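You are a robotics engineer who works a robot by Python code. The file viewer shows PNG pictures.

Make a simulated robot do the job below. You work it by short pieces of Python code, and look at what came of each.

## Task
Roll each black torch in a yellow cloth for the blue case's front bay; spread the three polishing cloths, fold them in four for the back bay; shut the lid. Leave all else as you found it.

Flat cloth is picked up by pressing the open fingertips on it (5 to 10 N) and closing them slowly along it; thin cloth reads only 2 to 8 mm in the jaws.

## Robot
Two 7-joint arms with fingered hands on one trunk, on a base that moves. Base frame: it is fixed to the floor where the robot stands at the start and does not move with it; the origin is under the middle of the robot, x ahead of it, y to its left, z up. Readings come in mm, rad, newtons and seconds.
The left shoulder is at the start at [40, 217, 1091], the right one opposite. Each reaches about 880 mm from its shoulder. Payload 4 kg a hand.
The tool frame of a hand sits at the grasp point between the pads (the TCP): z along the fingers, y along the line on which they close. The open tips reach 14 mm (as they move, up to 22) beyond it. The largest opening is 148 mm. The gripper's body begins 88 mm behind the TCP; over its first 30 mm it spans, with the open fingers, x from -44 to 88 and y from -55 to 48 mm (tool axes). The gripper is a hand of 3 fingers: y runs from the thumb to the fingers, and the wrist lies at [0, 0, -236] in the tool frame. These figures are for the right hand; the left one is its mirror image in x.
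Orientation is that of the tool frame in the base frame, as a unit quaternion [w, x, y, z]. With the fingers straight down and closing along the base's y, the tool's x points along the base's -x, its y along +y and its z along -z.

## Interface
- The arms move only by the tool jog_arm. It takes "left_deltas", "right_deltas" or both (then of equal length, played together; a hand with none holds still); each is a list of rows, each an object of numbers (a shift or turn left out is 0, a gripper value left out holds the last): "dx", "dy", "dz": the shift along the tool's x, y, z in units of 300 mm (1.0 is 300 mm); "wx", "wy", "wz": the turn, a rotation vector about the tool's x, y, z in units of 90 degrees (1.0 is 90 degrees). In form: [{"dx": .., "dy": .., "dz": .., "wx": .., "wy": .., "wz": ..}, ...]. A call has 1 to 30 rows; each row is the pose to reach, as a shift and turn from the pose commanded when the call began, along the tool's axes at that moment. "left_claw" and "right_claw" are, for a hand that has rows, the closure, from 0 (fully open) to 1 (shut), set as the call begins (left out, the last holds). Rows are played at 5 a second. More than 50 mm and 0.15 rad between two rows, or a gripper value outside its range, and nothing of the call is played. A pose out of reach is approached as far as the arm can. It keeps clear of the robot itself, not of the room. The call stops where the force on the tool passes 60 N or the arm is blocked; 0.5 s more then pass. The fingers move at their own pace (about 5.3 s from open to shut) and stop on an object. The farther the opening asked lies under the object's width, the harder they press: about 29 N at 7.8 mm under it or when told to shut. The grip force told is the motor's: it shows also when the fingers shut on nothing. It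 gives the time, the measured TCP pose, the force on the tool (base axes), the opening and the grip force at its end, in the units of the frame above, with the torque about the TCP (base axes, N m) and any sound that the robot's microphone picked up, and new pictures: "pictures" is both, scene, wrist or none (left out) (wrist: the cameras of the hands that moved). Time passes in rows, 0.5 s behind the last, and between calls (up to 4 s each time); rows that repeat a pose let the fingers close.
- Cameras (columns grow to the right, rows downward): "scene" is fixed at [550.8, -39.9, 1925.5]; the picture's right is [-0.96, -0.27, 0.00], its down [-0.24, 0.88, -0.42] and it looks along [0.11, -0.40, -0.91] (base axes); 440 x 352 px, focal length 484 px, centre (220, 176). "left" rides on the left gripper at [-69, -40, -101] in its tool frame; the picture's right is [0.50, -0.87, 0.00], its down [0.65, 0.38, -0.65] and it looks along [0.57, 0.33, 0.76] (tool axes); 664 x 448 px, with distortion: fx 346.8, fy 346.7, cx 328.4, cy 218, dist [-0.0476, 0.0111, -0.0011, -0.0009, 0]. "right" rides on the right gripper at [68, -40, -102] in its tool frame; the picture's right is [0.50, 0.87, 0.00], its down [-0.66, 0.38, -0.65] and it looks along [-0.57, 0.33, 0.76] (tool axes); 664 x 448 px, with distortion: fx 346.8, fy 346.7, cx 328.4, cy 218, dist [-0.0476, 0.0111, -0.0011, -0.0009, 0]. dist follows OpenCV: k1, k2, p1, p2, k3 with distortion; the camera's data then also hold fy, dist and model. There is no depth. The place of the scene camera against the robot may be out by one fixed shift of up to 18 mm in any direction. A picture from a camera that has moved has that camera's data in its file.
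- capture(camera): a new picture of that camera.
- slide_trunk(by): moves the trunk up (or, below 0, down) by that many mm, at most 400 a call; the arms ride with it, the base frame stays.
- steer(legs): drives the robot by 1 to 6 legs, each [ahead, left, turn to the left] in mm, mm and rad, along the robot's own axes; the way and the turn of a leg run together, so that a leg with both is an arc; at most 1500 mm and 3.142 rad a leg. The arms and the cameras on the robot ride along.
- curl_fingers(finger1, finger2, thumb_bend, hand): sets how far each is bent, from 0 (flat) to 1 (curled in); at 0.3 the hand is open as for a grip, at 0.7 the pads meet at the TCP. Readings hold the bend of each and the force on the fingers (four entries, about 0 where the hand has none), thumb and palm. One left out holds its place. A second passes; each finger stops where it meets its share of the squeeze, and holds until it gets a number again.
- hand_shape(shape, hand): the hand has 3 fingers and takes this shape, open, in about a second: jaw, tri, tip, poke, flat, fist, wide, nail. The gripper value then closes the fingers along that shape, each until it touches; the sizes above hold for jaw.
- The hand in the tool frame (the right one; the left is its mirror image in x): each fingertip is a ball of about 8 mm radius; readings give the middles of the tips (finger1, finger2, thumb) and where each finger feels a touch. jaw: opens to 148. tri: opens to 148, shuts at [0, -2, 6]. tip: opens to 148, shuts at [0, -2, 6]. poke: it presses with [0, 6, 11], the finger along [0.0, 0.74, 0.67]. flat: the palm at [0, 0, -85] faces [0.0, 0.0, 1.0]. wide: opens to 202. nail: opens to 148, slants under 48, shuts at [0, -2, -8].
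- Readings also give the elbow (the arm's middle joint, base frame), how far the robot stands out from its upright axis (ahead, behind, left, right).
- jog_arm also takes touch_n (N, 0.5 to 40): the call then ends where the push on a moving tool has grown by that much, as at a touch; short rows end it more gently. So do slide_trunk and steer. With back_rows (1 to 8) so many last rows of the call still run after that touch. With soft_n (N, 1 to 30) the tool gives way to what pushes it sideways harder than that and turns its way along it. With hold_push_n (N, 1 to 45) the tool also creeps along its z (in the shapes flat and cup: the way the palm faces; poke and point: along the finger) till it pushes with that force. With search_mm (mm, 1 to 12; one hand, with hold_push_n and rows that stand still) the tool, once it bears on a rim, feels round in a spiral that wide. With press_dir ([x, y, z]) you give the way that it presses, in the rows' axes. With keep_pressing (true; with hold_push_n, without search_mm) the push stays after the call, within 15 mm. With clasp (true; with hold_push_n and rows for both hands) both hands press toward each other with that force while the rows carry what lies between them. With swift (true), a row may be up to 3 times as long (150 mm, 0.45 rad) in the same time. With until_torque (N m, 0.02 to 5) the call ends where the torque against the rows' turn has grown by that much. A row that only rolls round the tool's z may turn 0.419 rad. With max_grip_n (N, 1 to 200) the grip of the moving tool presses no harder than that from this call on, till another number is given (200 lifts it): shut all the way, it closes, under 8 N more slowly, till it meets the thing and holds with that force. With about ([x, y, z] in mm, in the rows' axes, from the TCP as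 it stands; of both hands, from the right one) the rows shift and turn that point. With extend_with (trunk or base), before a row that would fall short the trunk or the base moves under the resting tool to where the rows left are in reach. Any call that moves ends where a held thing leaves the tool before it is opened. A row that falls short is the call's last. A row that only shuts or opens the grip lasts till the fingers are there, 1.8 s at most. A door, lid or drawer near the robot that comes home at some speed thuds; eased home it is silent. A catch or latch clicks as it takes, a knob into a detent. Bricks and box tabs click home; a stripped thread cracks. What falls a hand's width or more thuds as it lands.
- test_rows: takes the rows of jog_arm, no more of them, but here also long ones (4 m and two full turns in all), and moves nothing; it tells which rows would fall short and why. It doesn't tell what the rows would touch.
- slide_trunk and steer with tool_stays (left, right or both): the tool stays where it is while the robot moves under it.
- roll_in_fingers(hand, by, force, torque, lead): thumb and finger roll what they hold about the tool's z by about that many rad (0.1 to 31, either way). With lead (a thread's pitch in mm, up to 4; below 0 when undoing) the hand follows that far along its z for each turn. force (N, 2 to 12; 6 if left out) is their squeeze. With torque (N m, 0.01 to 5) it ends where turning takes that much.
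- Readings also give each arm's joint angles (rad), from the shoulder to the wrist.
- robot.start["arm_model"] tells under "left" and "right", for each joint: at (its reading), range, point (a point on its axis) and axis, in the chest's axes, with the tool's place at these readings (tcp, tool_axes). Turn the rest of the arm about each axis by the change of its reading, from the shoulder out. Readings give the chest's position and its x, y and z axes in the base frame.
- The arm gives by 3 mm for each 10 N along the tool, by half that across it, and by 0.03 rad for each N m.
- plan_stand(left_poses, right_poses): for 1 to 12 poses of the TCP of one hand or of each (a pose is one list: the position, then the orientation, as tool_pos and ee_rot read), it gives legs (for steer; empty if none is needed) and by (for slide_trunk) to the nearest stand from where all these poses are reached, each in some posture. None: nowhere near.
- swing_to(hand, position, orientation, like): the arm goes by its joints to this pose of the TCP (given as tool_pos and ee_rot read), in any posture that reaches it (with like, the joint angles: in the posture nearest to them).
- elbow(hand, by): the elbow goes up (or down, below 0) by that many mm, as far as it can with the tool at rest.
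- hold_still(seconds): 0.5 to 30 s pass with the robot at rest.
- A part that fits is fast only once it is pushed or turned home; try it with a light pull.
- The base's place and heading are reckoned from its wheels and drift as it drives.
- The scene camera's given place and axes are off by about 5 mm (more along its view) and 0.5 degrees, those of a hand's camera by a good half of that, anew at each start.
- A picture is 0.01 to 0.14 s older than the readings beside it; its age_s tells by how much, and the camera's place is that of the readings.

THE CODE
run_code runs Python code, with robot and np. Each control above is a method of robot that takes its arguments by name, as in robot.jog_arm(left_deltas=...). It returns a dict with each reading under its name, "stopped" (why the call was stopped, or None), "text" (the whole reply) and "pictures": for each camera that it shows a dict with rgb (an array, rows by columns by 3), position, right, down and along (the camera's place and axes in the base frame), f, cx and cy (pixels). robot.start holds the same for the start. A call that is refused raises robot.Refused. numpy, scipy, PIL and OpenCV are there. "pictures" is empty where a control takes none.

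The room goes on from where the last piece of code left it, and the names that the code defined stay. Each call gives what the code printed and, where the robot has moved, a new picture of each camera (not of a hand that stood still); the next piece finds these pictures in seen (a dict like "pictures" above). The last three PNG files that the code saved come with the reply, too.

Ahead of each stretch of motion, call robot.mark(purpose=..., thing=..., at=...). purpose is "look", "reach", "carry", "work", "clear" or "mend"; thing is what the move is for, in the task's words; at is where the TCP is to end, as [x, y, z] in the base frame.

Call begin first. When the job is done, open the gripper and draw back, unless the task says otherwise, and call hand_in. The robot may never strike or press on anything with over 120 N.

Request:
begin()

```text
The code runs in /workdir/runs/start0.
t: 0.0
left_tool_pos: [452.9, -8.7, 1228.0]
left_ee_rot: [0.0, -0.001, 1.0, 0.0]
left_ft_force: [0.0, 0.0, 0.0]
left_ft_torque: [0.0, 0.0, 0.0]
left_gripper_width: 147.9
left_gripper_force: 0.1
left_shape: jaw
left_bend: [0.3, 0.3, 0.3]
left_finger forces: [0.1, 0.1, 0.1, 0.0, 0.0, 0.1]
left_fingertips: [[-71.0, 40.5, 5.1], [70.9, 41.1, 6.3], [0.9, -82.4, 6.6]]
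left_joint angles: [2.41, 0.028, -1.787, 0.979, -1.686, 2.414, -1.499]
left_elbow: [289.0, 197.0, 1359.0]
right_tool_pos: [383.0, -356.2, 1230.9]
right_ee_rot: [0.002, 0.002, 1.0, 0.001]
right_ft_force: [0.0, 0.0, 0.0]
right_ft_torque: [0.0, 0.0, 0.0]
right_gripper_width: 147.9
right_gripper_force: 0.1
right_shape: jaw
right_bend: [0.3, 0.3, 0.3]
right_finger forces: [0.0, 0.0, 0.1, 0.0, 0.0, 0.0]
right_fingertips: [[70.7, 40.9, 6.3], [-70.5, 41.0, 6.5], [-0.4, -81.9, 6.0]]
right_joint angles: [-0.309, 2.379, 0.819, 1.445, -1.794, 2.505, 1.072]
right_elbow: [144.0, -453.0, 1351.0]
trunk travel left (down, up): [-261.0, 245.0]
robot x, y, heading: [0.3, 1.0, -0.0]
stands out: [550.0, 280.0, 280.0, 540.0]
chest position: [4.0, -1.8, 1089.9]
chest axes: [[1.0, 0.0, -0.0037], [0.0, 1.0, 0.0016], [0.0037, -0.0016, 1.0]]
at 0 s; pictures: scene, right, left
```

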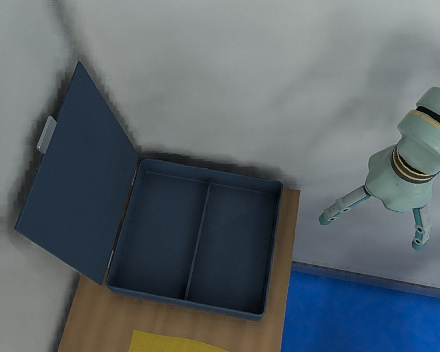

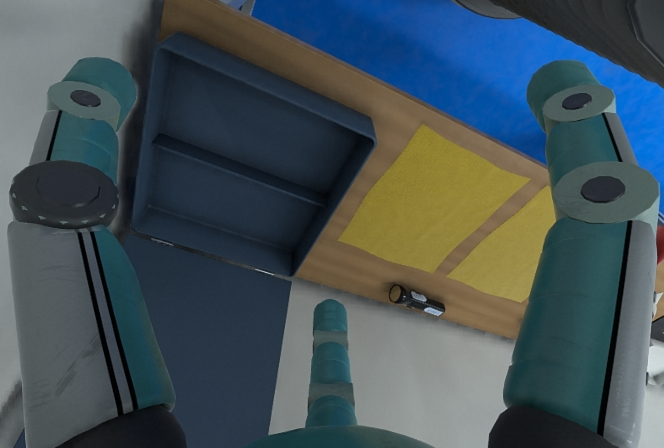

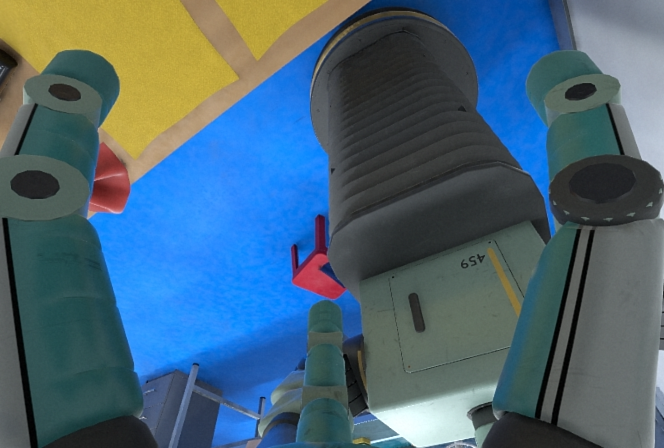

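```python
import numpy as np, cv2, json
from PIL import Image
s=robot.start
print(s.keys())
for k,p in s['pictures'].items():
    print(k,{a:(np.round(b,4).tolist() if a not in('rgb','model') else None) for a,b in p.items() if a!='rgb'})
print(s['arm_model'])
print(s['text'])
for k,p in s['pictures'].items():
    im=Image.fromarray(p['rgb']); im=im.resize((im.width*2,im.height*2),Image.LANCZOS); im.save(f'{k}0.png')
```

```text
dict_keys(['stopped', 'text', 't', 'left_tool_pos', 'left_ee_rot', 'left_ft_force', 'left_ft_torque', 'left_gripper_width', 'left_gripper_force', 'left_shape', 'left_bend', 'left_finger forces', 'left_fingertips', 'left_joint angles', 'left_elbow', 'right_tool_pos', 'right_ee_rot', 'right_ft_force', 'right_ft_torque', 'right_gripper_width', 'right_gripper_force', 'right_shape', 'right_bend', 'right_finger forces', 'right_fingertips', 'right_joint angles', 'right_elbow', 'trunk travel left (down, up)', 'robot x, y, heading', 'stands out', 'chest position', 'chest axes', 'pictures', 'arm_model'])
scene {'position': [550.8, -39.9, 1925.5], 'right': [-0.9636, -0.2674, 0.0], 'down': [-0.243, 0.8754, -0.4178], 'along': [0.1117, -0.4026, -0.9085], 'f': 483.6, 'cx': 220.0, 'cy': 176.0, 'age_s': 0.107}
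right {'position': [313.7, -396.3, 1332.6], 'right': [-0.4991, 0.8666, -0.0008], 'down': [0.653, 0.3767, 0.6571], 'along': [0.5697, 0.3274, -0.7538], 'f': 346.8, 'cx': 328.4, 'cy': 218.0, 'fy': 346.7, 'dist': [-0.0476, 0.0111, -0.0011, -0.0009, 0.0], 'model': None, 'age_s': 0.092}
left {'position': [521.4, -47.9, 1329.4], 'right': [-0.4974, -0.8675, -0.0007], 'down': [-0.6571, 0.3762, 0.6532], 'along': [-0.5665, 0.3253, -0.7571], 'f': 346.8, 'cx': 328.4, 'cy': 218.0, 'fy': 346.7, 'dist': [-0.0476, 0.0111, -0.0011, -0.0009, 0.0], 'model': None, 'age_s': 0.112}
{'left': {'at': [2.41013, 0.02775, -1.78792, 0.97878, -1.68512, 2.41327, -1.49906], 'range': [[-1.15192, 2.96706], [-0.40143, 2.56563], [-2.56563, 2.56563], [0.03491, 2.51327], [-2.86234, 2.86234], [-2.86234, 2.86234], [-3.00197, 3.00197]], 'point': [[36.0, 148.2, 0.7], [36.0, 218.3, 0.6], [108.8, 221.5, 82.4], [284.2, 199.6, 269.5], [344.0, 146.1, 318.2], [442.1, -3.9, 377.8], [442.5, -4.1, 322.9]], 'axis': [[0.0, -1.0, 0.0016], [-0.7466, 0.0011, 0.6653], [-0.665, -0.029, -0.7463], [0.7251, 0.2142, -0.6545], [-0.5195, 0.7941, -0.3156], [0.0574, 0.8654, 0.4979], [-0.0071, 0.0032, 1.0]], 'slides': [False, False, False, False, False, False, False], 'tcp': [443.8, -4.7, 142.2], 'tool_axes': [[-1.0, -0.0012, -0.0071], [-0.0012, 1.0, -0.0032], [0.0071, -0.0032, -1.0]]}, 'right': {'at': [-0.3084, 2.37853, 0.81926, 1.44566, -1.79385, 2.50472, 1.07216], 'range': [[-1.15192, 2.96706], [-0.40143, 2.56563], [-2.56563, 2.56563], [0.03491, 2.51327], [-2.86234, 2.86234], [-2.86234, 2.86234], [-3.00197, 3.00197]], 'point': [[36.0, -144.6, 1.2], [36.0, -214.8, 1.3], [59.7, -290.4, 77.0], [139.3, -450.9, 261.8], [216.0, -434.5, 313.4], [371.5, -351.8, 381.4], [372.1, -351.9, 326.4]], 'axis': [[0.0, -1.0, 0.0016], [-0.9539, 0.0005, 0.3001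], [0.2169, -0.69, 0.6905], [-0.5554, 0.4945, 0.6686], [0.8236, 0.4382, 0.3601], [0.4213, 0.7583, -0.4974], [0.01, -0.0019, -1.0]], 'slides': [False, False, False, False, False, False, False], 'tcp': [373.9, -352.2, 145.7], 'tool_axes': [[-0.9999, 0.0029, -0.01], [0.0029, 1.0, -0.0019], [0.01, -0.0019, -1.0]]}}
t: 0.0
left_tool_pos: [452.9, -8.7, 1228.0]
left_ee_rot: [0.0, -0.001, 1.0, 0.0]
left_ft_force: [0.0, 0.0, 0.0]
left_ft_torque: [0.0, 0.0, 0.0]
left_gripper_width: 147.9
left_gripper_force: 0.1
left_shape: jaw
left_bend: [0.3, 0.3, 0.3]
left_finger forces: [0.1, 0.1, 0.1, 0.0, 0.0, 0.1]
left_fingertips: [[-71.0, 40.5, 5.1], [70.9, 41.1, 6.3], [0.9, -82.4, 6.6]]
left_joint angles: [2.41, 0.028, -1.787, 0.979, -1.686, 2.414, -1.499]
left_elbow: [289.0, 197.0, 1359.0]
right_tool_pos: [383.0, -356.2, 1230.9]
right_ee_rot: [0.002, 0.002, 1.0, 0.001]
right_ft_force: [0.0, 0.0, 0.0]
right_ft_torque: [0.0, 0.0, 0.0]
right_gripper_width: 147.9
right_gripper_force: 0.1
right_shape: jaw
right_bend: [0.3, 0.3, 0.3]
right_finger forces: [0.0, 0.0, 0.1, 0.0, 0.0, 0.0]
right_fingertips: [[70.7, 40.9, 6.3], [-70.5, 41.0, 6.5], [-0.4, -81.9, 6.0]]
right_joint angles: [-0.309, 2.379, 0.819, 1.445, -1.794, 2.505, 1.072]
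right_elbow: [144.0, -453.0, 1351.0]
trunk travel left (down, up): [-261.0, 245.0]
robot x, y, heading: [0.3, 1.0, -0.0]
stands out: [550.0, 280.0, 280.0, 540.0]
chest position: [4.0, -1.8, 1089.9]
chest axes: [[1.0, 0.0, -0.0037], [0.0, 1.0, 0.0016], [0.0037, -0.0016, 1.0]]
at 0 s; pictures: scene0.png, right0.png, left0.png
```

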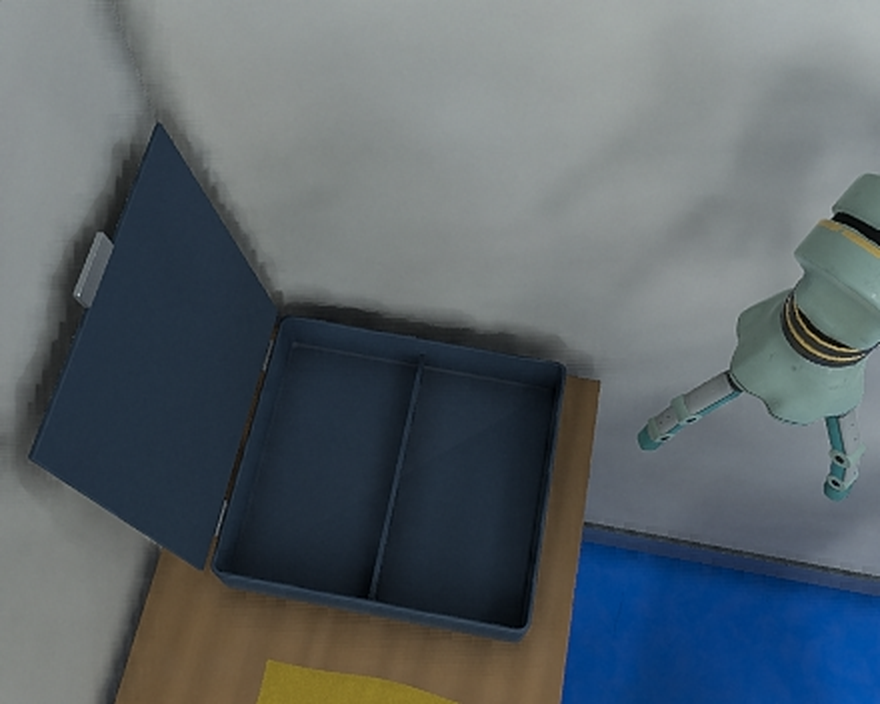

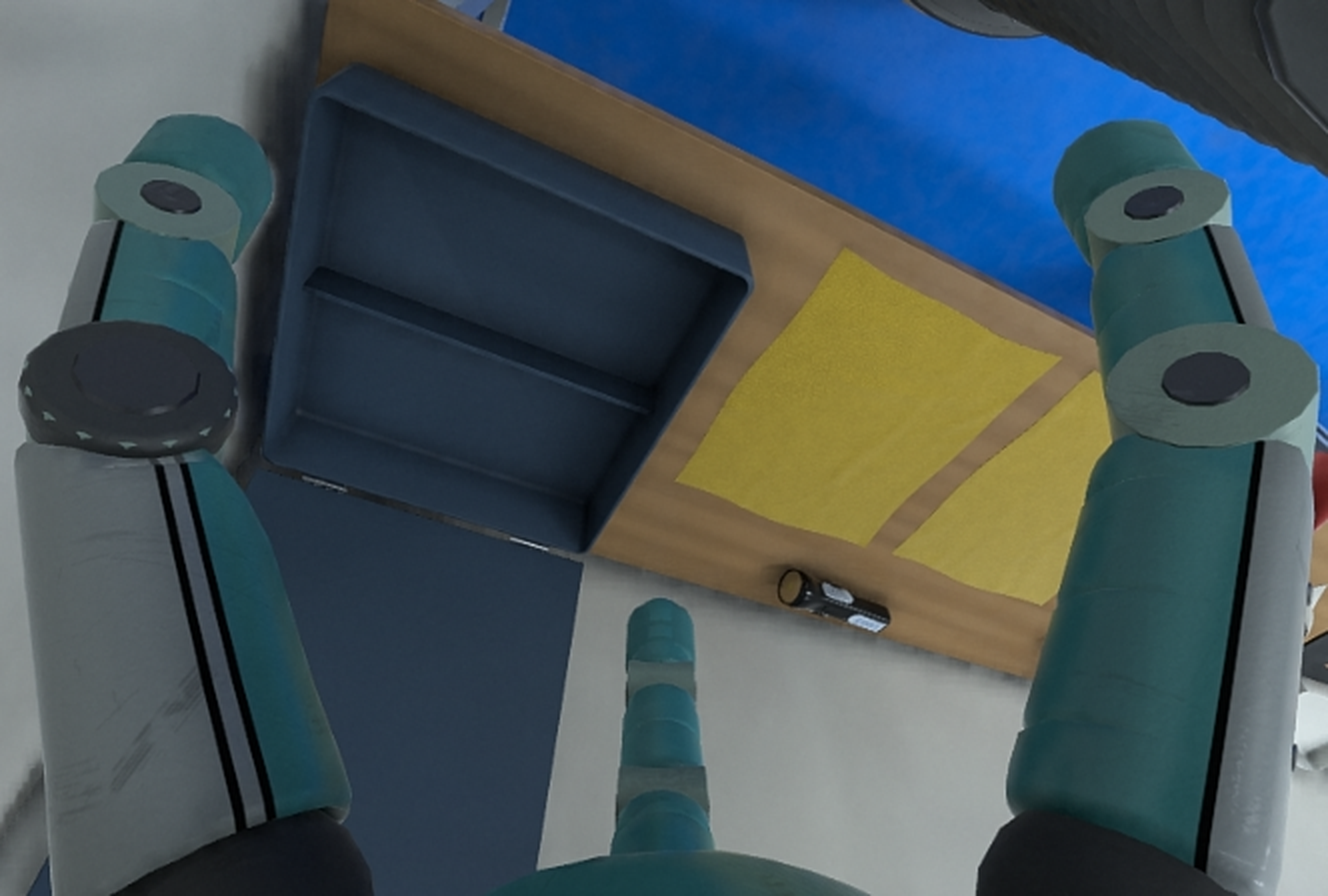

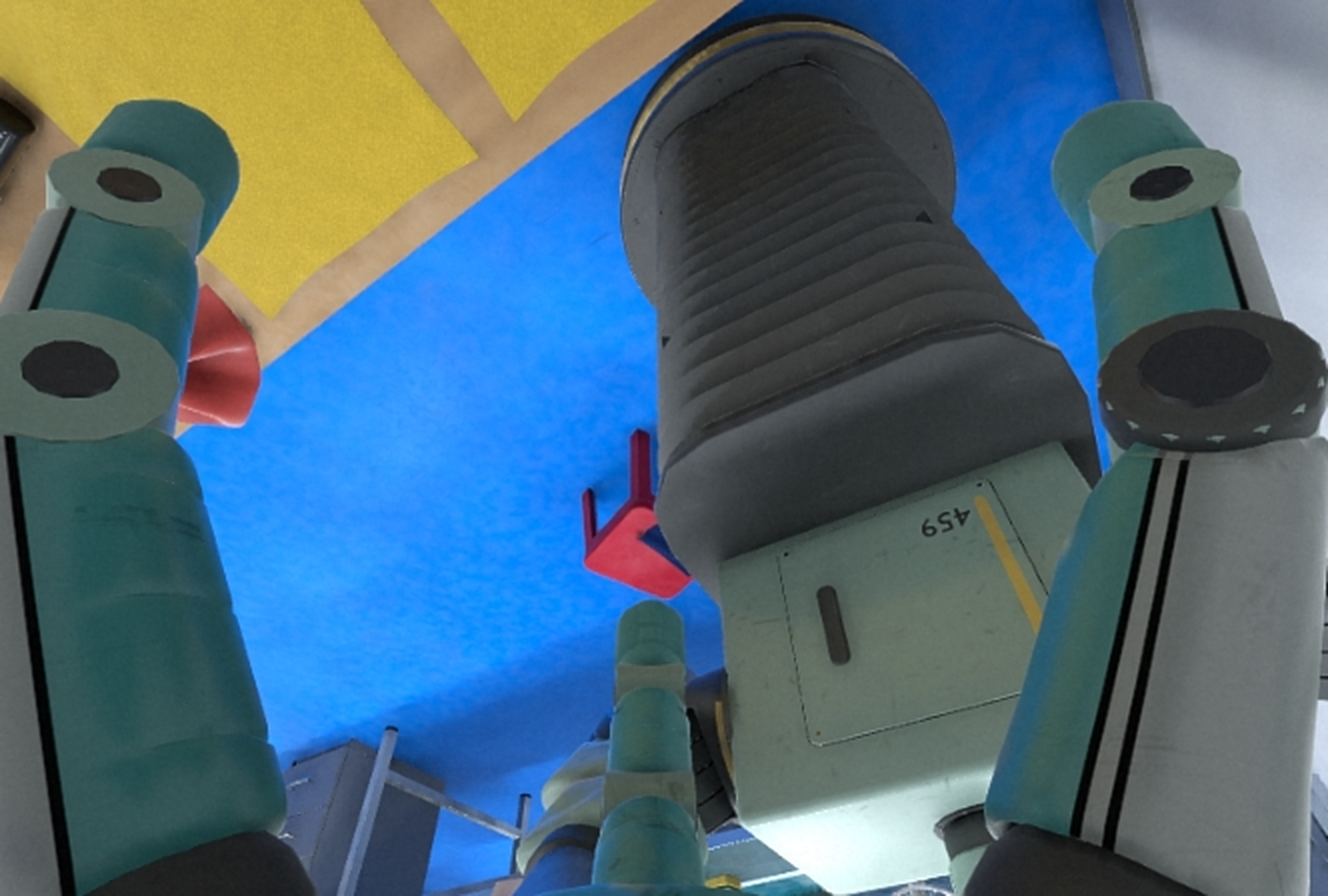

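```python
from scipy.spatial.transform import Rotation as Rot, Slerp
np.set_printoptions(precision=1,suppress=True,linewidth=160)
def Kof(p): return np.array([[p['f'],0,p['cx']],[0,p.get('fy',p['f']),p['cy']],[0,0,1.]])
def Dof(p): return np.array(p.get('dist',[0,0,0,0,0]),float)
def Rc(p): return np.array([p['right'],p['down'],p['along']],float).T
def ray(p,u,v):
    xy=cv2.undistortPointsIter(np.array([[[u,v]]],float),Kof(p),Dof(p),None,None,(3,50,1e-9))[0,0]
    d=Rc(p)@np.array([xy[0],xy[1],1.]); return np.array(p['position'],float),d/np.linalg.norm(d)
def onz(p,u,v,z):
    o,d=ray(p,u,v); return o+d*(z-o[2])/d[2]
def proj(p,X):
    X=np.atleast_2d(np.array(X,float)); c=(X-np.array(p['position']))@Rc(p)
    x=c[:,0]/c[:,2];y=c[:,1]/c[:,2];k1,k2,p1,p2,k3=Dof(p);r2=x*x+y*y
    f=1+k1*r2+k2*r2**2+k3*r2**3
    xd=x*f+2*p1*x*y+p2*(r2+2*x*x);yd=y*f+p1*(r2+2*y*y)+2*p2*x*y
    K=Kof(p);out=np.c_[K[0,0]*xd+K[0,2],K[1,1]*yd+K[1,2]]
    out[(c[:,2]<=0)|(r2>3)]=-1e4
    return out
def tri(*obs):
    A=np.zeros((3,3));b=np.zeros(3);L=[]
    for p,u,v in obs:
        o,d=ray(p,u,v);M=np.eye(3)-np.outer(d,d);A+=M;b+=M@o;L.append((o,M))
    X=np.linalg.solve(A,b);return X,[round(float(np.linalg.norm(M@(X-o))),1) for o,M in L]
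def ortho(p,z,xr,yr,sc=1.5,grid=50,fn=None):
    # up = +x, left = +y
    H=int((xr[1]-xr[0])*sc);W=int((yr[1]-yr[0])*sc)
    vv,uu=np.mgrid[0:H,0:W];X=np.c_[xr[1]-vv.ravel()/sc,yr[1]-uu.ravel()/sc,np.full(H*W,z)]
    m=proj(p,X).astype(np.float32)
    im=cv2.remap(p['rgb'],m[:,0].reshape(H,W),m[:,1].reshape(H,W),cv2.INTER_CUBIC)
    im=np.ascontiguousarray(im)
    if grid:
        ov=im.copy()
        for x in range(int(np.ceil(xr[0]/grid))*grid,int(xr[1])+1,grid):
            v=int((xr[1]-x)*sc);cv2.line(ov,(0,v),(W,v),(255,255,255),1);cv2.putText(im,str(x),(2,v-2),0,.4,(0,255,255),1);cv2.putText(ov,str(x),(2,v-2),0,.4,(0,255,255),1)
        for y in range(int(np.ceil(yr[0]/grid))*grid,int(yr[1])+1,grid):
            u=int((yr[1]-y)*sc);cv2.line(ov,(u,0),(u,H),(255,255,255),1);cv2.putText(im,str(y),(u+2,12),0,.4,(0,255,255),1);cv2.putText(ov,str(y),(u+2,12),0,.4,(0,255,255),1)
        im=cv2.addWeighted(ov,.25,im,.75,0)
    if fn: Image.fromarray(im).save(fn)
    return im
def crop(p,box,sc,fn,gain=1.0):
    im=Image.fromarray(np.clip(p['rgb']*gain,0,255).astype(np.uint8)).crop(box);im=im.resize((int(im.width*sc),int(im.height*sc)),Image.LANCZOS);im.save(fn)
P0=robot.start['pictures'];S0,R0,L0=P0['scene'],P0['right'],P0['left']
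print('cloth1 far right corner',tri((S0,133.5,330),(R0,338,240.5)))
print('case front-left top',tri((S0,264,316),(R0,376,140)))
print('case back-left top',tri((S0,106.5,287),(R0,293,276)))
print('case front-right top',tri((S0,283,182),(R0,157,47)))
print('case back-right top',tri((S0,140,159),(R0,131,228)))
print('cloth1 near left corner',tri((L0,257,61),(R0,531,178.5)))
print('divider top left',tri((S0,186.5,298),(R0,325,205)),'right',tri((S0,211,180),(R0,153,143)))
```

```text
cloth1 far right corner (array([ 770. , -117.3,  796.9]), [6.7, 6.7])
case front-left top (array([ 499.1, -214.3,  870.9]), [5.4, 5.4])
case back-left top (array([ 844.4, -181.9,  868.7]), [5.0, 5.0])
case front-right top (array([ 529.5, -530.1,  864.2]), [5.1, 5.1])
case back-right top (array([ 884.6, -503.1,  856.2]), [2.2, 2.2])
cloth1 near left corner (array([440.3, 119.5, 797.6]), [1.0, 1.0])
divider top left (array([ 670.3, -208.4,  838.1]), [8.9, 8.9]) right (array([ 705. , -511.5,  819.6]), [1.8, 1.8])
at 0 s; pictures: none, as the robot has not moved
```

```python
ortho(R0,797,(300,1000),(-600,1000),0.9,100,'a.png')
ortho(L0,797,(300,1000),(-600,1000),0.9,100,'b.png')
crop(R0,(520,160,664,420),4,'c.png')
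```

```text
at 0 s; pictures: a.png, b.png, c.png
```

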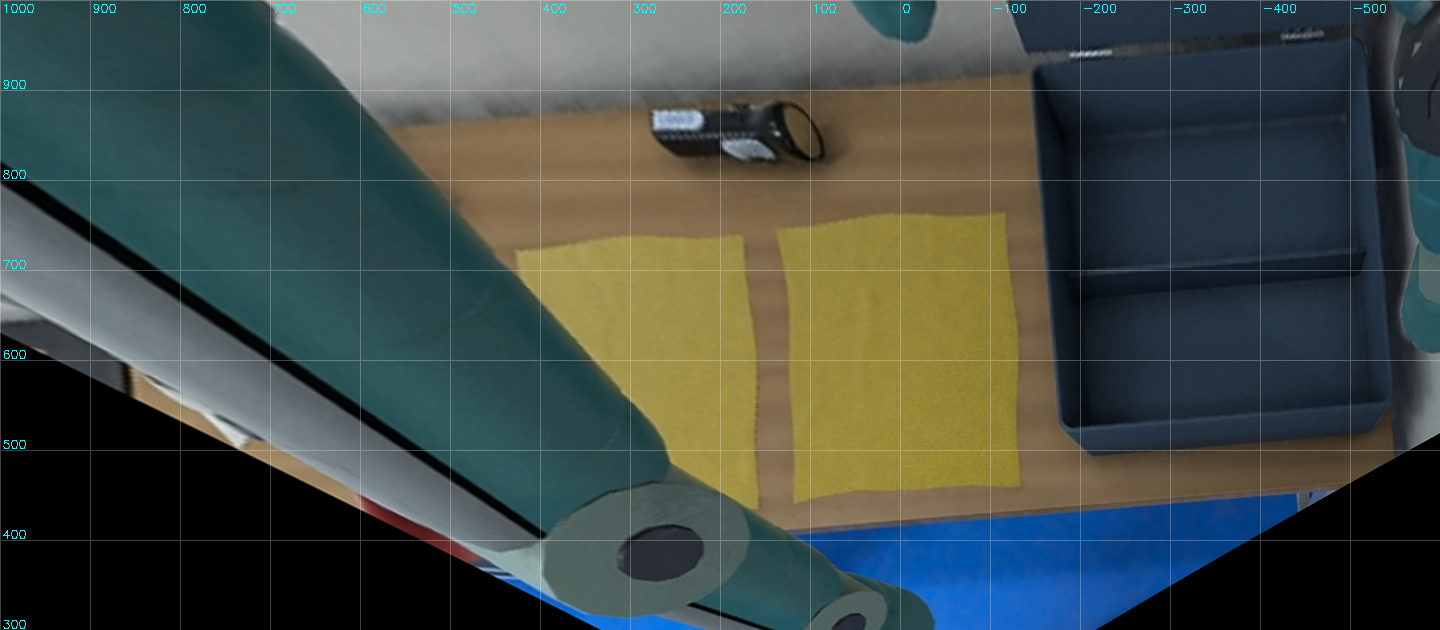

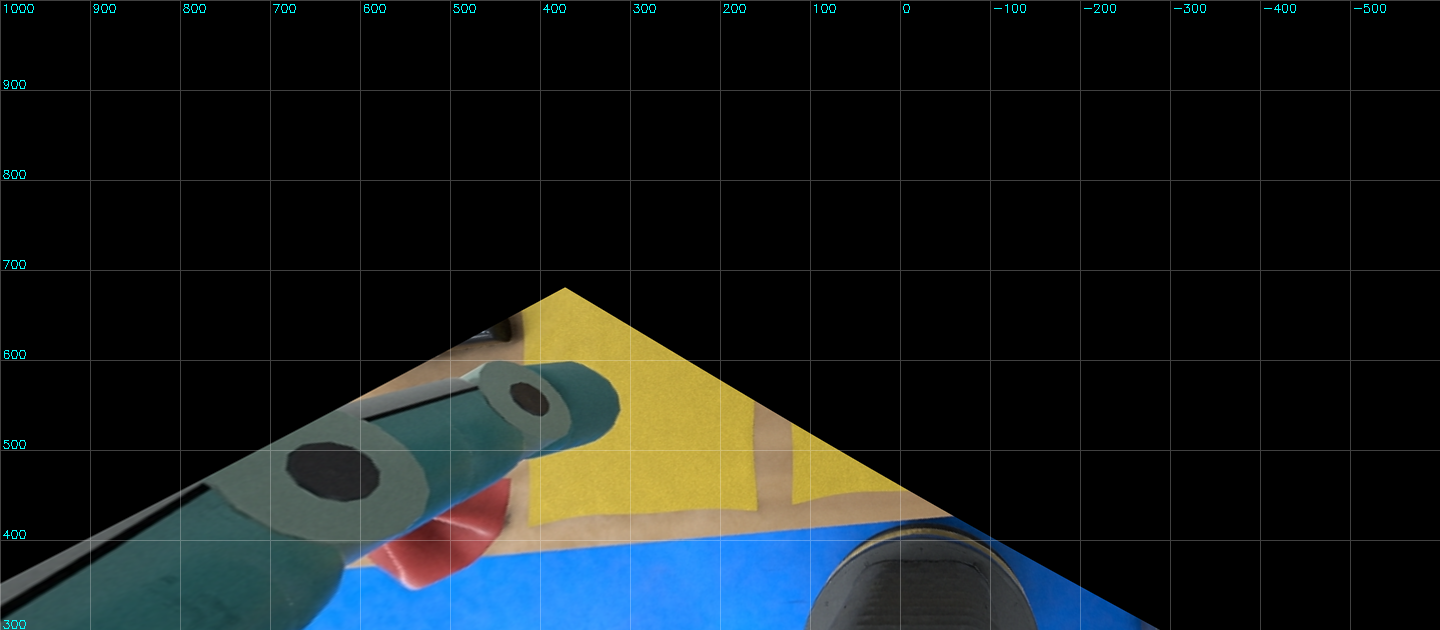

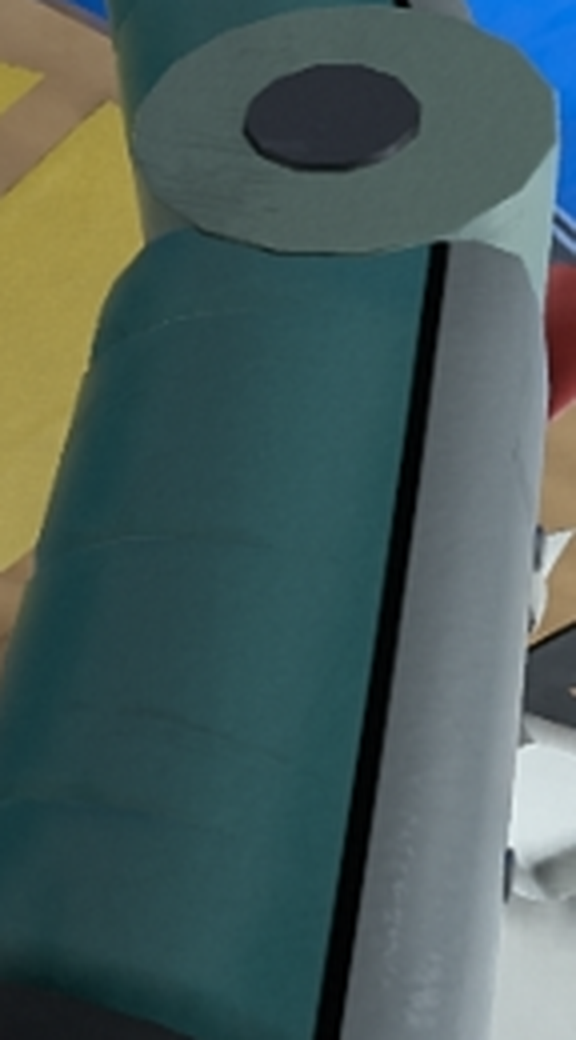

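```python
ST=dict(robot.start)
def upd(r):
    for k,v in r.items():
        if k not in('pictures',): ST[k]=v
    return r
def q2R(q): return Rot.from_quat([q[1],q[2],q[3],q[0]])
def R2q(R): q=R.as_quat(); return [float(q[3]),float(q[0]),float(q[1]),float(q[2])]
def pose(h): return np.array(ST[h+'_tool_pos'],float),q2R(ST[h+'_ee_rot'])
RD=Rot.from_matrix(np.diag([-1.,1,-1]))
def ori(yaw,tilt=0,tdir=0):
    """down-pointing tool, turned by yaw (deg) about vertical; fingers lean by tilt toward heading tdir"""
    a=np.radians(tdir); ax=np.array([np.sin(a),-np.cos(a),0])
    return Rot.from_rotvec(ax*np.radians(tilt))*Rot.from_euler('z',yaw,degrees=True)*RD
def rows_from(h,poses,base=None):
    p0,R0_=base or pose(h);out=[]
    for p,R in poses:
        d=R0_.inv().apply(np.array(p,float)-p0)/300;w=(R0_.inv()*R).as_rotvec()/(np.pi/2)
        out.append(dict(dx=float(d[0]),dy=float(d[1]),dz=float(d[2]),wx=float(w[0]),wy=float(w[1]),wz=float(w[2])))
    return out
def dense(start,wps,step=40,rstep=0.13,n=None,smooth=0,ease=False):
    P=[np.array(start[0],float)]+[np.array(w[0],float) for w in wps];Rs=[start[1]]+[w[1] for w in wps]
    c=[0]
    for i in range(1,len(P)):
        c.append(c[-1]+max(np.linalg.norm(P[i]-P[i-1])/step,(Rs[i-1].inv()*Rs[i]).magnitude()/rstep,1e-6))
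    c=np.array(c);N=n or max(1,int(np.ceil(c[-1]*(1.15 if ease else 1))))
    t=np.arange(1,N+1)/N
    if ease: t=t-0.15*np.sin(2*np.pi*t)/(2*np.pi)*0.85
    sl=Slerp(c,Rot.concatenate(Rs));P=np.array(P);s=np.clip(t*c[-1],0,c[-1])
    Q=np.array([np.interp(s,c,P[:,k]) for k in range(3)]).T
    for _ in range(smooth):
        F=np.vstack([P[0],Q]);Q[:-1]=0.25*F[:-2]+0.5*F[1:-1]+0.25*F[2:]
    return [(Q[i],sl(s[i])) for i in range(N)]
def brief(r,hs=('left','right')):
    print('t',r.get('t'),'stopped',r.get('stopped'))
    for h in hs:
        p,R=pose(h)
        print(h,'pos',p,'z',np.round(R.as_matrix()[:,2],2).tolist(),'y',np.round(R.as_matrix()[:,1],2).tolist(),'F',ST[h+'_ft_force'],'w',ST[h+'_gripper_width'],'gf',ST[h+'_gripper_force'],'ff',ST[h+'_finger forces'],'q',ST[h+'_joint angles'],'elb',ST[h+'_elbow'])
    known=('t:','left_','right_','trunk','robot x','stands','chest')
    for l in r['text'].split('\n'):
        if l and not l.startswith(known): print('  >',l)
def test(left=None,right=None):
    kw={}
    if left: kw['left_deltas']=rows_from('left',left)
    if right: kw['right_deltas']=rows_from('right',right)
    r=robot.test_rows(**kw);print(r['text']);return r
def play(left=None,right=None,quiet=False,**kw):
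    if left and right:
        n=max(len(left),len(right));left=left+[left[-1]]*(n-len(left));right=right+[right[-1]]*(n-len(right))
    if left: kw['left_deltas']=rows_from('left',left)
    if right: kw['right_deltas']=rows_from('right',right)
    r=upd(robot.jog_arm(**kw))
    if not quiet: brief(r,[h for h,x in(('left',left),('right',right)) if x])
    return r
# arm model
AM=robot.start['arm_model']
def fk(h,q,full=False):
    m=AM[h];R=np.eye(3);t=np.zeros(3);pts=[];axs=[]
    for i in range(7):
        a=np.array(m['axis'][i]);a=a/np.linalg.norm(a);p=np.array(m['point'][i])
        pts.append(R@p+t);axs.append(R@a)
        Ri=Rot.from_rotvec(a*(q[i]-m['at'][i])).as_matrix();t=R@(p-Ri@p)+t;R=R@Ri
    P=R@np.array(m['tcp'])+t;A=R@np.array(m['tool_axes']).T
    return (P,A,np.array(pts),np.array(axs)) if full else (P,A)
for h in('left','right'):
    pts=np.array(AM[h]['point']);print(h,np.linalg.norm(pts[3]-pts[1]),np.linalg.norm(pts[5]-pts[3]))
pth=dense(pose('left'),[((470,330,1230),ori(-85))])
test(left=pth)
```

```text
left 366.41525623259736 279.41644547162934
right 366.43464628771113 279.3596427546398
left hand would fall short: row 10, 11, 12 (row 10: joint 7 at its end (1 is at the shoulder); short by 28.0 mm and 0.122 rad; another posture of the arm reaches the last pose; with extend_with the robot looks for a place from which the rows are in reach)
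left fingertips at the last pose, as now bent (base frame): [[516.0, 264.0, 1225.0], [503.0, 406.0, 1225.0], [387.0, 324.0, 1225.0]]
at 0 s; pictures: scene
```

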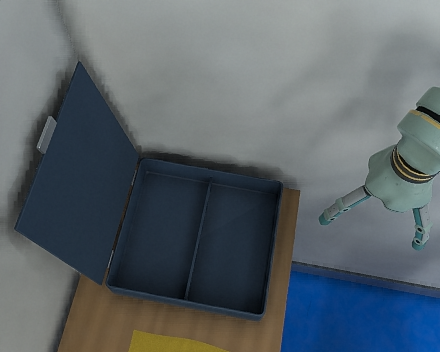

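```python
from scipy.optimize import least_squares
def chest(): return np.array(ST['chest position'],float),np.array(ST['chest axes'],float).T
def ik(h,p,R,q0,ch=None,w=0.5):
    c,C=ch or chest();pt=C.T@(np.array(p,float)-c);At=C.T@R.as_matrix();rg=np.array(AM[h]['range'])
    q=np.clip(np.array(q0,float),rg[:,0],rg[:,1])
    for it in range(80):
        P,A,pts,axs=fk(h,q,True)
        e=np.r_[(pt-P)/300,Rot.from_matrix(At@A.T).as_rotvec()]
        if np.linalg.norm(e)<1e-4:break
        J=np.vstack([np.cross(axs,P-pts).T/300,axs.T]);free=np.ones(7,bool)
        for _ in range(3):
            Jf=J*free;dq=Jf.T@np.linalg.solve(Jf@Jf.T+1e-3*np.eye(6),e)
            hit=((q<=rg[:,0]+1e-6)&(dq<0))|((q>=rg[:,1]-1e-6)&(dq>0))
            if not hit.any():break
            free&=~hit
        m=np.abs(dq).max()
        if m>0.4:dq*=0.4/m
        q=np.clip(q+dq,rg[:,0],rg[:,1])
    P,A,pts,axs=fk(h,q,True)
    return q,np.linalg.norm(pt-P),Rot.from_matrix(At@A.T).magnitude(),C@pts[3]+c
def margin(h,q): rg=np.array(AM[h]['range']);return np.minimum(q-rg[:,0],rg[:,1]-q)
def sols(h,p,R,n=40,ch=None,seed=0):
    rs=np.random.RandomState(seed);rg=np.array(AM[h]['range']);out=[]
    for i in range(n):
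        q,e,a,el=ik(h,p,R,rs.uniform(rg[:,0],rg[:,1]),ch)
        if e<1 and a<.01: out.append((q,el))
    return out
def follow(h,poses,q0=None,ch=None,show=True):
    q=np.array(q0 if q0 is not None else ST[h+'_joint angles'])
    for p,R in poses:
        q,e,a,el=ik(h,p,R,q,ch)
        if show: print(np.round(p).tolist(),np.round(q,2).tolist(),round(e,1),round(a,3),np.round(el).tolist())
    return q
follow('left',pth)
for yaw in(-90,0,90,180):
    print('yaw',yaw)
    S=sols('left',(520,300,810),ori(yaw),60)
    S.sort(key=lambda s:-margin('left',s[0]).min())
    for q,el in S[:10]: print(np.round(q,2).tolist(),np.round(el).tolist(),round(margin('left',q).min(),2))
```

```text
[454.0, 20.0, 1228.0] [2.41, 0.09, -1.81, 1.03, -1.69, 2.41, -1.64] 0.0 0.0 [290.0, 220.0, 1358.0]
[456.0, 48.0, 1228.0] [2.42, 0.16, -1.82, 1.08, -1.69, 2.4, -1.78] 0.0 0.0 [287.0, 245.0, 1360.0]
[457.0, 76.0, 1228.0] [2.43, 0.22, -1.84, 1.13, -1.69, 2.4, -1.93] 0.0 0.0 [283.0, 268.0, 1360.0]
[459.0, 104.0, 1229.0] [2.44, 0.28, -1.87, 1.16, -1.7, 2.4, -2.09] 0.0 0.0 [277.0, 290.0, 1360.0]
[460.0, 132.0, 1229.0] [2.46, 0.33, -1.91, 1.19, -1.7, 2.4, -2.27] 0.0 0.0 [271.0, 309.0, 1360.0]
[461.0, 161.0, 1229.0] [2.48, 0.38, -1.95, 1.2, -1.71, 2.41, -2.45] 0.0 0.0 [263.0, 327.0, 1359.0]
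[463.0, 189.0, 1229.0] [2.5, 0.43, -1.99, 1.21, -1.72, 2.42, -2.63] 0.0 0.0 [256.0, 343.0, 1358.0]
[464.0, 217.0, 1229.0] [2.52, 0.47, -2.04, 1.21, -1.74, 2.43, -2.83] 0.0 0.0 [248.0, 357.0, 1358.0]
[466.0, 245.0, 1230.0] [2.61, 0.47, -2.25, 1.2, -1.57, 2.31, -3.0] 1.1 0.004 [227.0, 360.0, 1371.0]
[467.0, 274.0, 1230.0] [2.68, 0.57, -2.31, 1.24, -1.5, 2.18, -3.0] 15.2 0.171 [199.0, 395.0, 1368.0]
[469.0, 302.0, 1230.0] [2.73, 0.68, -2.31, 1.32, -1.53, 2.11, -3.0] 22.4 0.3 [176.0, 429.0, 1356.0]
[470.0, 330.0, 1230.0] [2.77, 0.76, -2.31, 1.43, -1.55, 2.03, -3.0] 18.3 0.361 [161.0, 452.0, 1344.0]
yaw -90
[1.05, 0.74, -0.87, 1.63, 2.14, -2.44, 1.63] [296.0, 447.0, 966.0] 0.42
[1.01, 0.72, -0.79, 1.63, 2.16, -2.54, 1.68] [296.0, 441.0, 955.0] 0.32
[1.9, 0.75, -2.27, 1.63, -1.69, 1.3, -2.77] [315.0, 447.0, 1165.0] 0.24
[0.98, 0.69, -0.73, 1.63, 2.2, -2.64, 1.74] [296.0, 434.0, 945.0] 0.22
[0.95, 0.67, -0.67, 1.63, 2.25, -2.74, 1.81] [297.0, 428.0, 936.0] 0.12
[1.58, 0.85, -1.73, 1.63, -2.09, 1.7, -2.88] [303.0, 471.0, 1088.0] 0.12
[1.99, 0.68, -2.45, 1.63, -1.53, 1.15, -2.76] [320.0, 430.0, 1191.0] 0.12
[1.99, -0.29, 2.44, 1.63, 0.82, 1.02, 1.89] [374.0, 131.0, 1214.0] 0.11
[1.56, 0.85, -1.7, 1.63, -2.11, 1.72, -2.89] [303.0, 472.0, 1085.0] 0.11
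[1.98, -0.3, 2.41, 1.63, 0.84, 1.04, 1.87] [375.0, 127.0, 1210.0] 0.1
yaw 0
[1.35, 0.85, -1.37, 1.63, -2.36, 1.97, -1.45] [299.0, 471.0, 1039.0] 0.5
[1.98, 0.69, -2.41, 1.63, -1.56, 1.18, -1.19] [319.0, 434.0, 1186.0] 0.15
[1.6, 0.85, -1.76, 1.63, 2.09, -1.68, 2.86] [304.0, 471.0, 1093.0] 0.14
[1.12, 0.78, -0.99, 1.63, -2.73, 2.31, -1.7] [296.0, 456.0, 984.0] 0.13
[2.01, 0.66, -2.48, 1.63, -1.5, 1.13, -1.19] [321.0, 427.0, 1196.0] 0.09
[0.94, 0.66, -0.65, 1.63, 2.28, -2.78, -2.88] [297.0, 425.0, 933.0] 0.08
[1.09, 0.77, -0.95, 1.63, -2.78, 2.35, -1.74] [296.0, 453.0, 978.0] 0.08
[1.09, 0.77, -0.94, 1.63, -2.79, 2.36, -1.75] [296.0, 452.0, 976.0] 0.07
[1.09, 0.77, -0.94, 1.63, -2.79, 2.36, -1.75] [296.0, 452.0, 976.0] 0.07
[-1.1, 2.52, 0.59, 1.63, 2.29, -1.06, 2.51] [324.0, 417.0, 1207.0] 0.05
yaw 90
[1.63, 0.84, -1.81, 1.63, 2.09, -1.65, -1.87] [305.0, 470.0, 1099.0] 0.76
[1.51, 0.85, -1.62, 1.63, -2.17, 1.78, 0.22] [302.0, 472.0, 1073.0] 0.69
[1.07, 0.76, -0.9, 1.63, 2.12, -2.4, -1.54] [296.0, 450.0, 971.0] 0.46
[1.06, 0.75, -0.89, 1.63, 2.13, -2.42, -1.53] [296.0, 449.0, 969.0] 0.44
[1.26, 0.83, -1.22, 1.63, -2.49, 2.09, 0.04] [298.0, 467.0, 1018.0] 0.37
[1.23, 0.82, -1.18, 1.63, -2.53, 2.13, 0.01] [297.0, 465.0, 1011.0] 0.33
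[1.01, 0.72, -0.79, 1.63, 2.17, -2.54, -1.46] [296.0, 440.0, 954.0] 0.32
[1.97, 0.7, -2.4, 1.63, -1.57, 1.19, 0.38] [319.0, 435.0, 1185.0] 0.16
[1.98, 0.69, -2.41, 1.63, 2.22, -1.18, -2.11] [319.0, 434.0, 1186.0] 0.15
[1.09, 0.77, -0.93, 1.63, -2.8, 2.37, -0.18] [296.0, 452.0, 976.0] 0.06
yaw 180
[1.28, 0.84, -1.27, 1.63, 2.08, -2.05, -0.13] [298.0, 468.0, 1024.0] 0.79
[1.59, 0.85, -1.75, 1.63, -2.08, 1.69, 1.84] [304.0, 471.0, 1091.0] 0.79
[1.76, 0.81, -2.02, 1.63, 2.12, -1.49, -0.37] [309.0, 463.0, 1128.0] 0.55
[1.09, 0.77, -0.94, 1.63, 2.11, -2.36, 0.01] [296.0, 453.0, 977.0] 0.51
[1.03, 0.73, -0.83, 1.63, 2.15, -2.5, 0.08] [296.0, 444.0, 960.0] 0.37
[1.01, 0.72, -0.79, 1.63, 2.16, -2.54, 0.11] [296.0, 441.0, 955.0] 0.32
[1.1, 0.77, -0.96, 1.63, -2.76, 2.34, 1.41] [296.0, 454.0, 980.0] 0.1
[2.01, -0.26, 2.5, 1.63, 0.78, 0.96, 0.37] [373.0, 141.0, 1223.0] 0.07
[0.94, 0.65, -0.64, 1.63, 2.29, -2.8, 0.28] [297.0, 424.0, 932.0] 0.07
[1.08, 0.76, -0.93, 1.63, -2.8, 2.37, 1.38] [296.0, 452.0, 975.0] 0.06
at 0 s; pictures: none, as the robot has not moved
```

```python
pth=dense(pose('left'),[((520,230,1200),ori(-62))],ease=True)
follow('left',pth[-1:],q0=follow('left',pth,show=False))
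r=test(left=pth)
if 'short' not in r['text'].split('\n')[0] or 'no row' in r['text']:
    robot.mark(purpose='look',thing='black torches and polishing cloths on the left of the table',at=[520,230,1200])
    r=play(left=pth)
```

```text
[520.0, 230.0, 1200.0] [2.47, 0.38, -2.25, 1.04, -1.57, 2.26, -3.0] 0.8 0.003 [272.0, 330.0, 1351.0]
every row is in reach
left fingertips at the last pose, as now bent (base frame): [[588.0, 188.0, 1195.0], [522.0, 313.0, 1195.0], [446.0, 193.0, 1195.0]]
t 2.8 stopped None
left pos [ 519.8  230.5 1200.1] z [-0.0, -0.0, -1.0] y [0.88, 0.47, -0.0] F [-0.6, 0.3, 0.4] w 147.9 gf 0.0 ff [0.0, 0.0, 0.0, 0.0, 0.1, 0.1] q [2.452, 0.405, -2.173, 1.049, -1.653, 2.311, -3.004] elb [273.0, 338.0, 1347.0]
  > left joints allow a turn about the tool's z of: [0.0, -6.283]
at 3 s; pictures: scene, left
```

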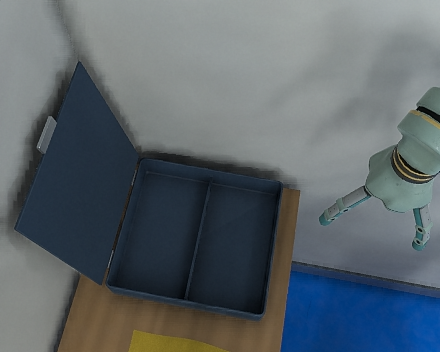

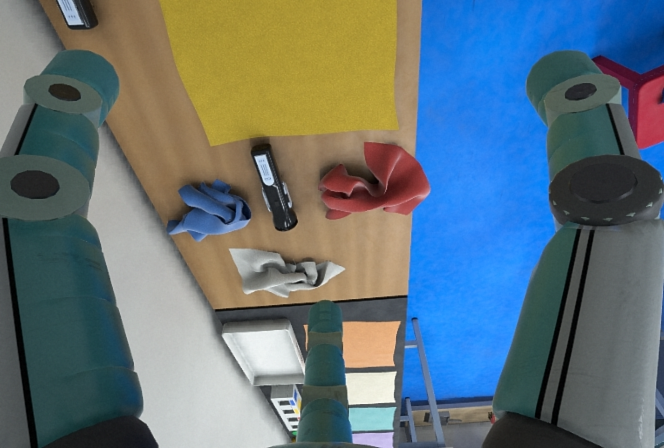

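```python
L1=seen['left']
ortho(L1,797,(300,950),(100,1000),1.5,50,'a.png')
crop(L1,(140,110,460,330),4,'b.png')
crop(L1,(180,280,480,448),4,'c.png')
```

```text
at 3 s; pictures: a.png, b.png, c.png
```

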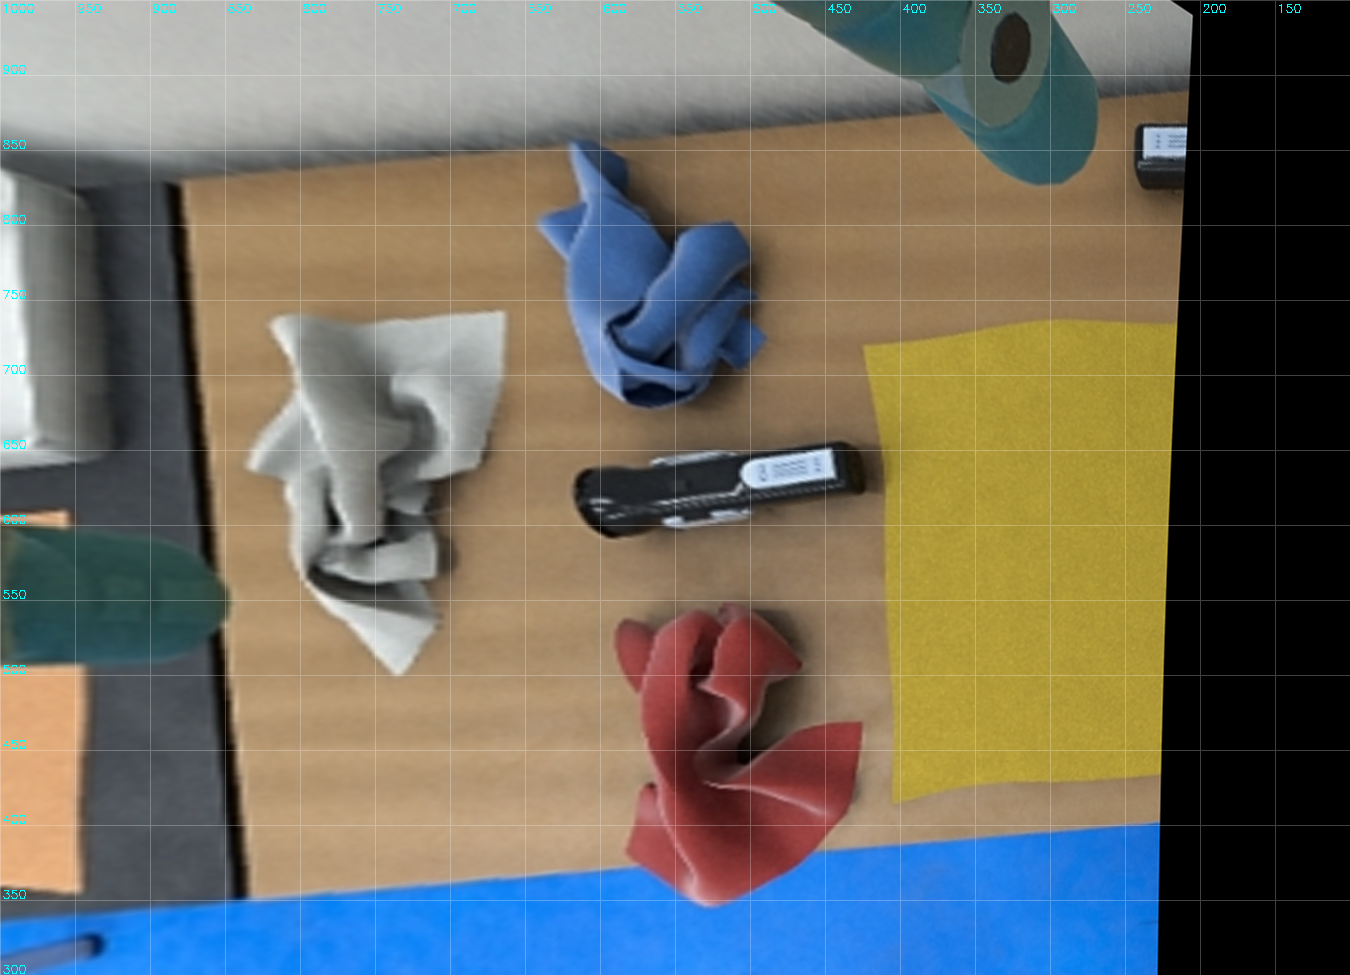

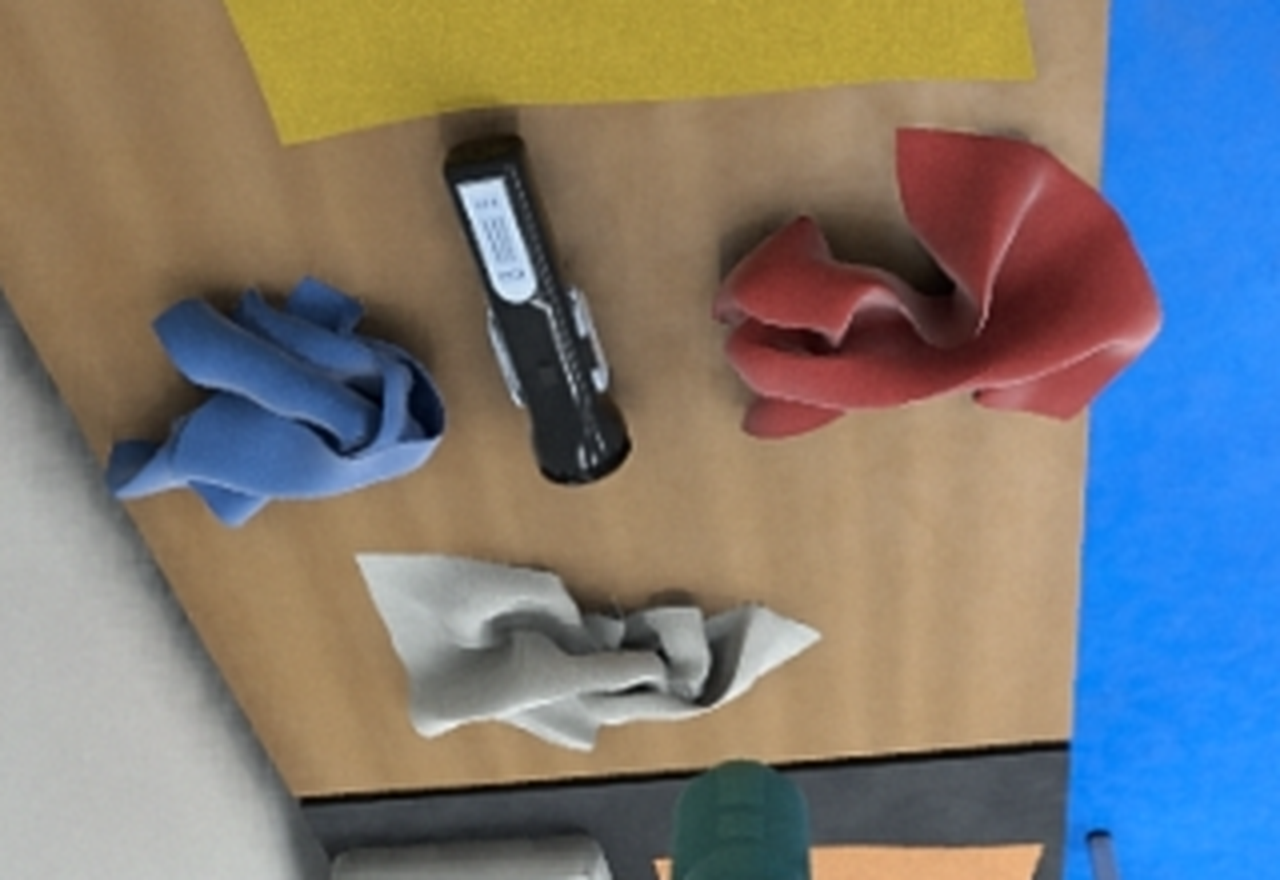

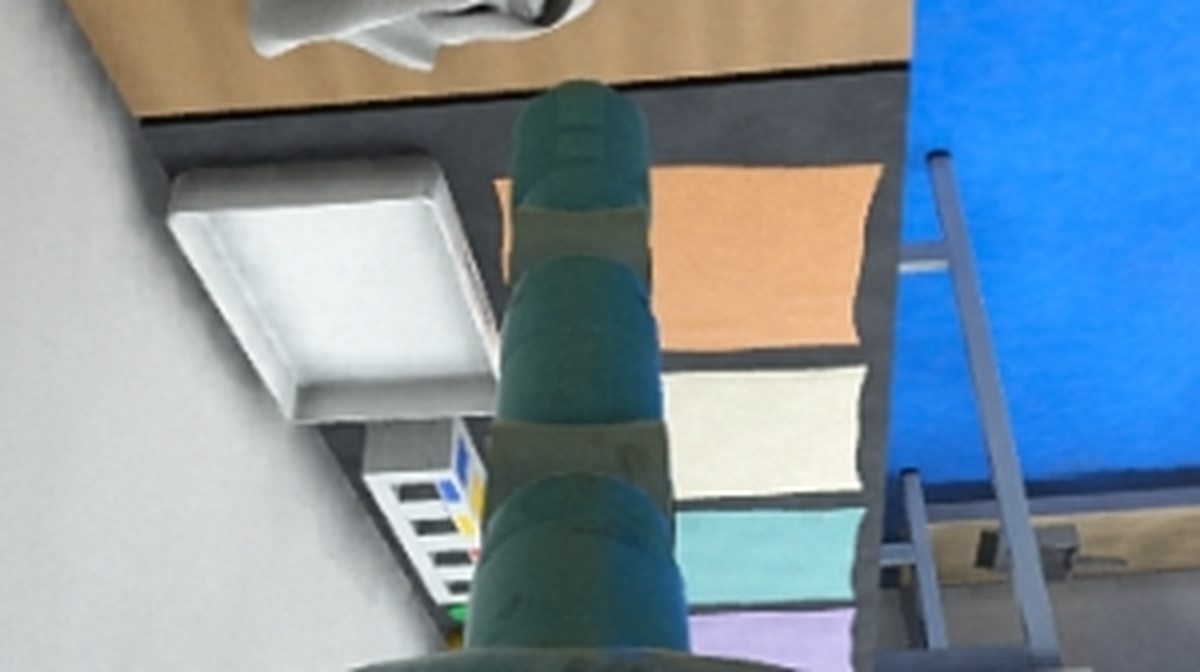

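```python
TH=np.radians(4.87);U=np.array([np.cos(TH),np.sin(TH),0]);V=np.array([-np.sin(TH),np.cos(TH),0]);Z=np.array([0,0,1.])
def B(u,v,z): return U*u+V*v+Z*z
def T(p): p=np.array(p,float);return np.array([p@U,p@V,p[2]])
for nm,(a,b) in {'chest':((361,281),(530,222)),'collar':((331,243),(531,173))}.items():
    for z in(650,700,750,800,850,900,950):
        print(nm,z,onz(L0,*a,z),onz(L0,*b,z))
print('cloth B corners',T(tri((L0,135,159),(L1,398.5,129.5))[0]),T(tri((R0,447,277),(R0,447,277),(L1,150,-30))[0]) if 0 else '')
print('torch1 tail label',tri((R0,441,313),(L1,78,22)))
print('lid corners scene', [T(onz(S0,79,61,z)) for z in(1150,1180,1200)],[T(onz(S0,15,229,z)) for z in(1150,1180,1200)])
crop(R0,(370,265,470,335),10,'a.png',1.5)
crop(L1,(225,130,325,240),9,'b.png',1.6)
ortho(R0,812,(760,900),(40,280),5,20,'c.png')
```

```text
chest 650 [-259.1  284.3  650. ] [-265.8 -213.9  650. ]
chest 700 [-201.7  259.9  700. ] [-207.9 -201.6  700. ]
chest 750 [-144.3  235.4  750. ] [-150.  -189.4  750. ]
chest 800 [-86.8 211.  800. ] [ -92.  -177.2  800. ]
chest 850 [-29.4 186.5 850. ] [ -34.1 -165.   850. ]
chest 900 [ 28.1 162.1 900. ] [  23.8 -152.8  900. ]
chest 950 [ 85.5 137.6 950. ] [  81.8 -140.6  950. ]
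collar 650 [-69.6 283.1 650. ] [-103.5 -241.2  650. ]
collar 700 [-26.1 258.8 700. ] [ -57.5 -227.   700. ]
collar 750 [ 17.4 234.4 750. ] [ -11.5 -212.8  750. ]
collar 800 [ 60.9 210.  800. ] [  34.5 -198.5  800. ]
collar 850 [104.4 185.7 850. ] [  80.5 -184.3  850. ]
collar 900 [147.8 161.3 900. ] [ 126.5 -170.1  900. ]
collar 950 [191.3 137.  950. ] [ 172.5 -155.9  950. ]
cloth B corners [451.  359.4 815.2] 
torch1 tail label (array([826.9, 229.6, 832.5]), [0.2, 0.2])
lid corners scene [array([ 932.2, -632. , 1150. ]), array([ 917.3, -610.9, 1180. ]), array([ 907.3, -596.8, 1200. ])] [array([ 931.7, -277.1, 1150. ]), array([ 916.8, -269.7, 1180. ]), array([ 906.8, -264.8, 1200. ])]
at 3 s; pictures: a.png, b.png, c.png
```

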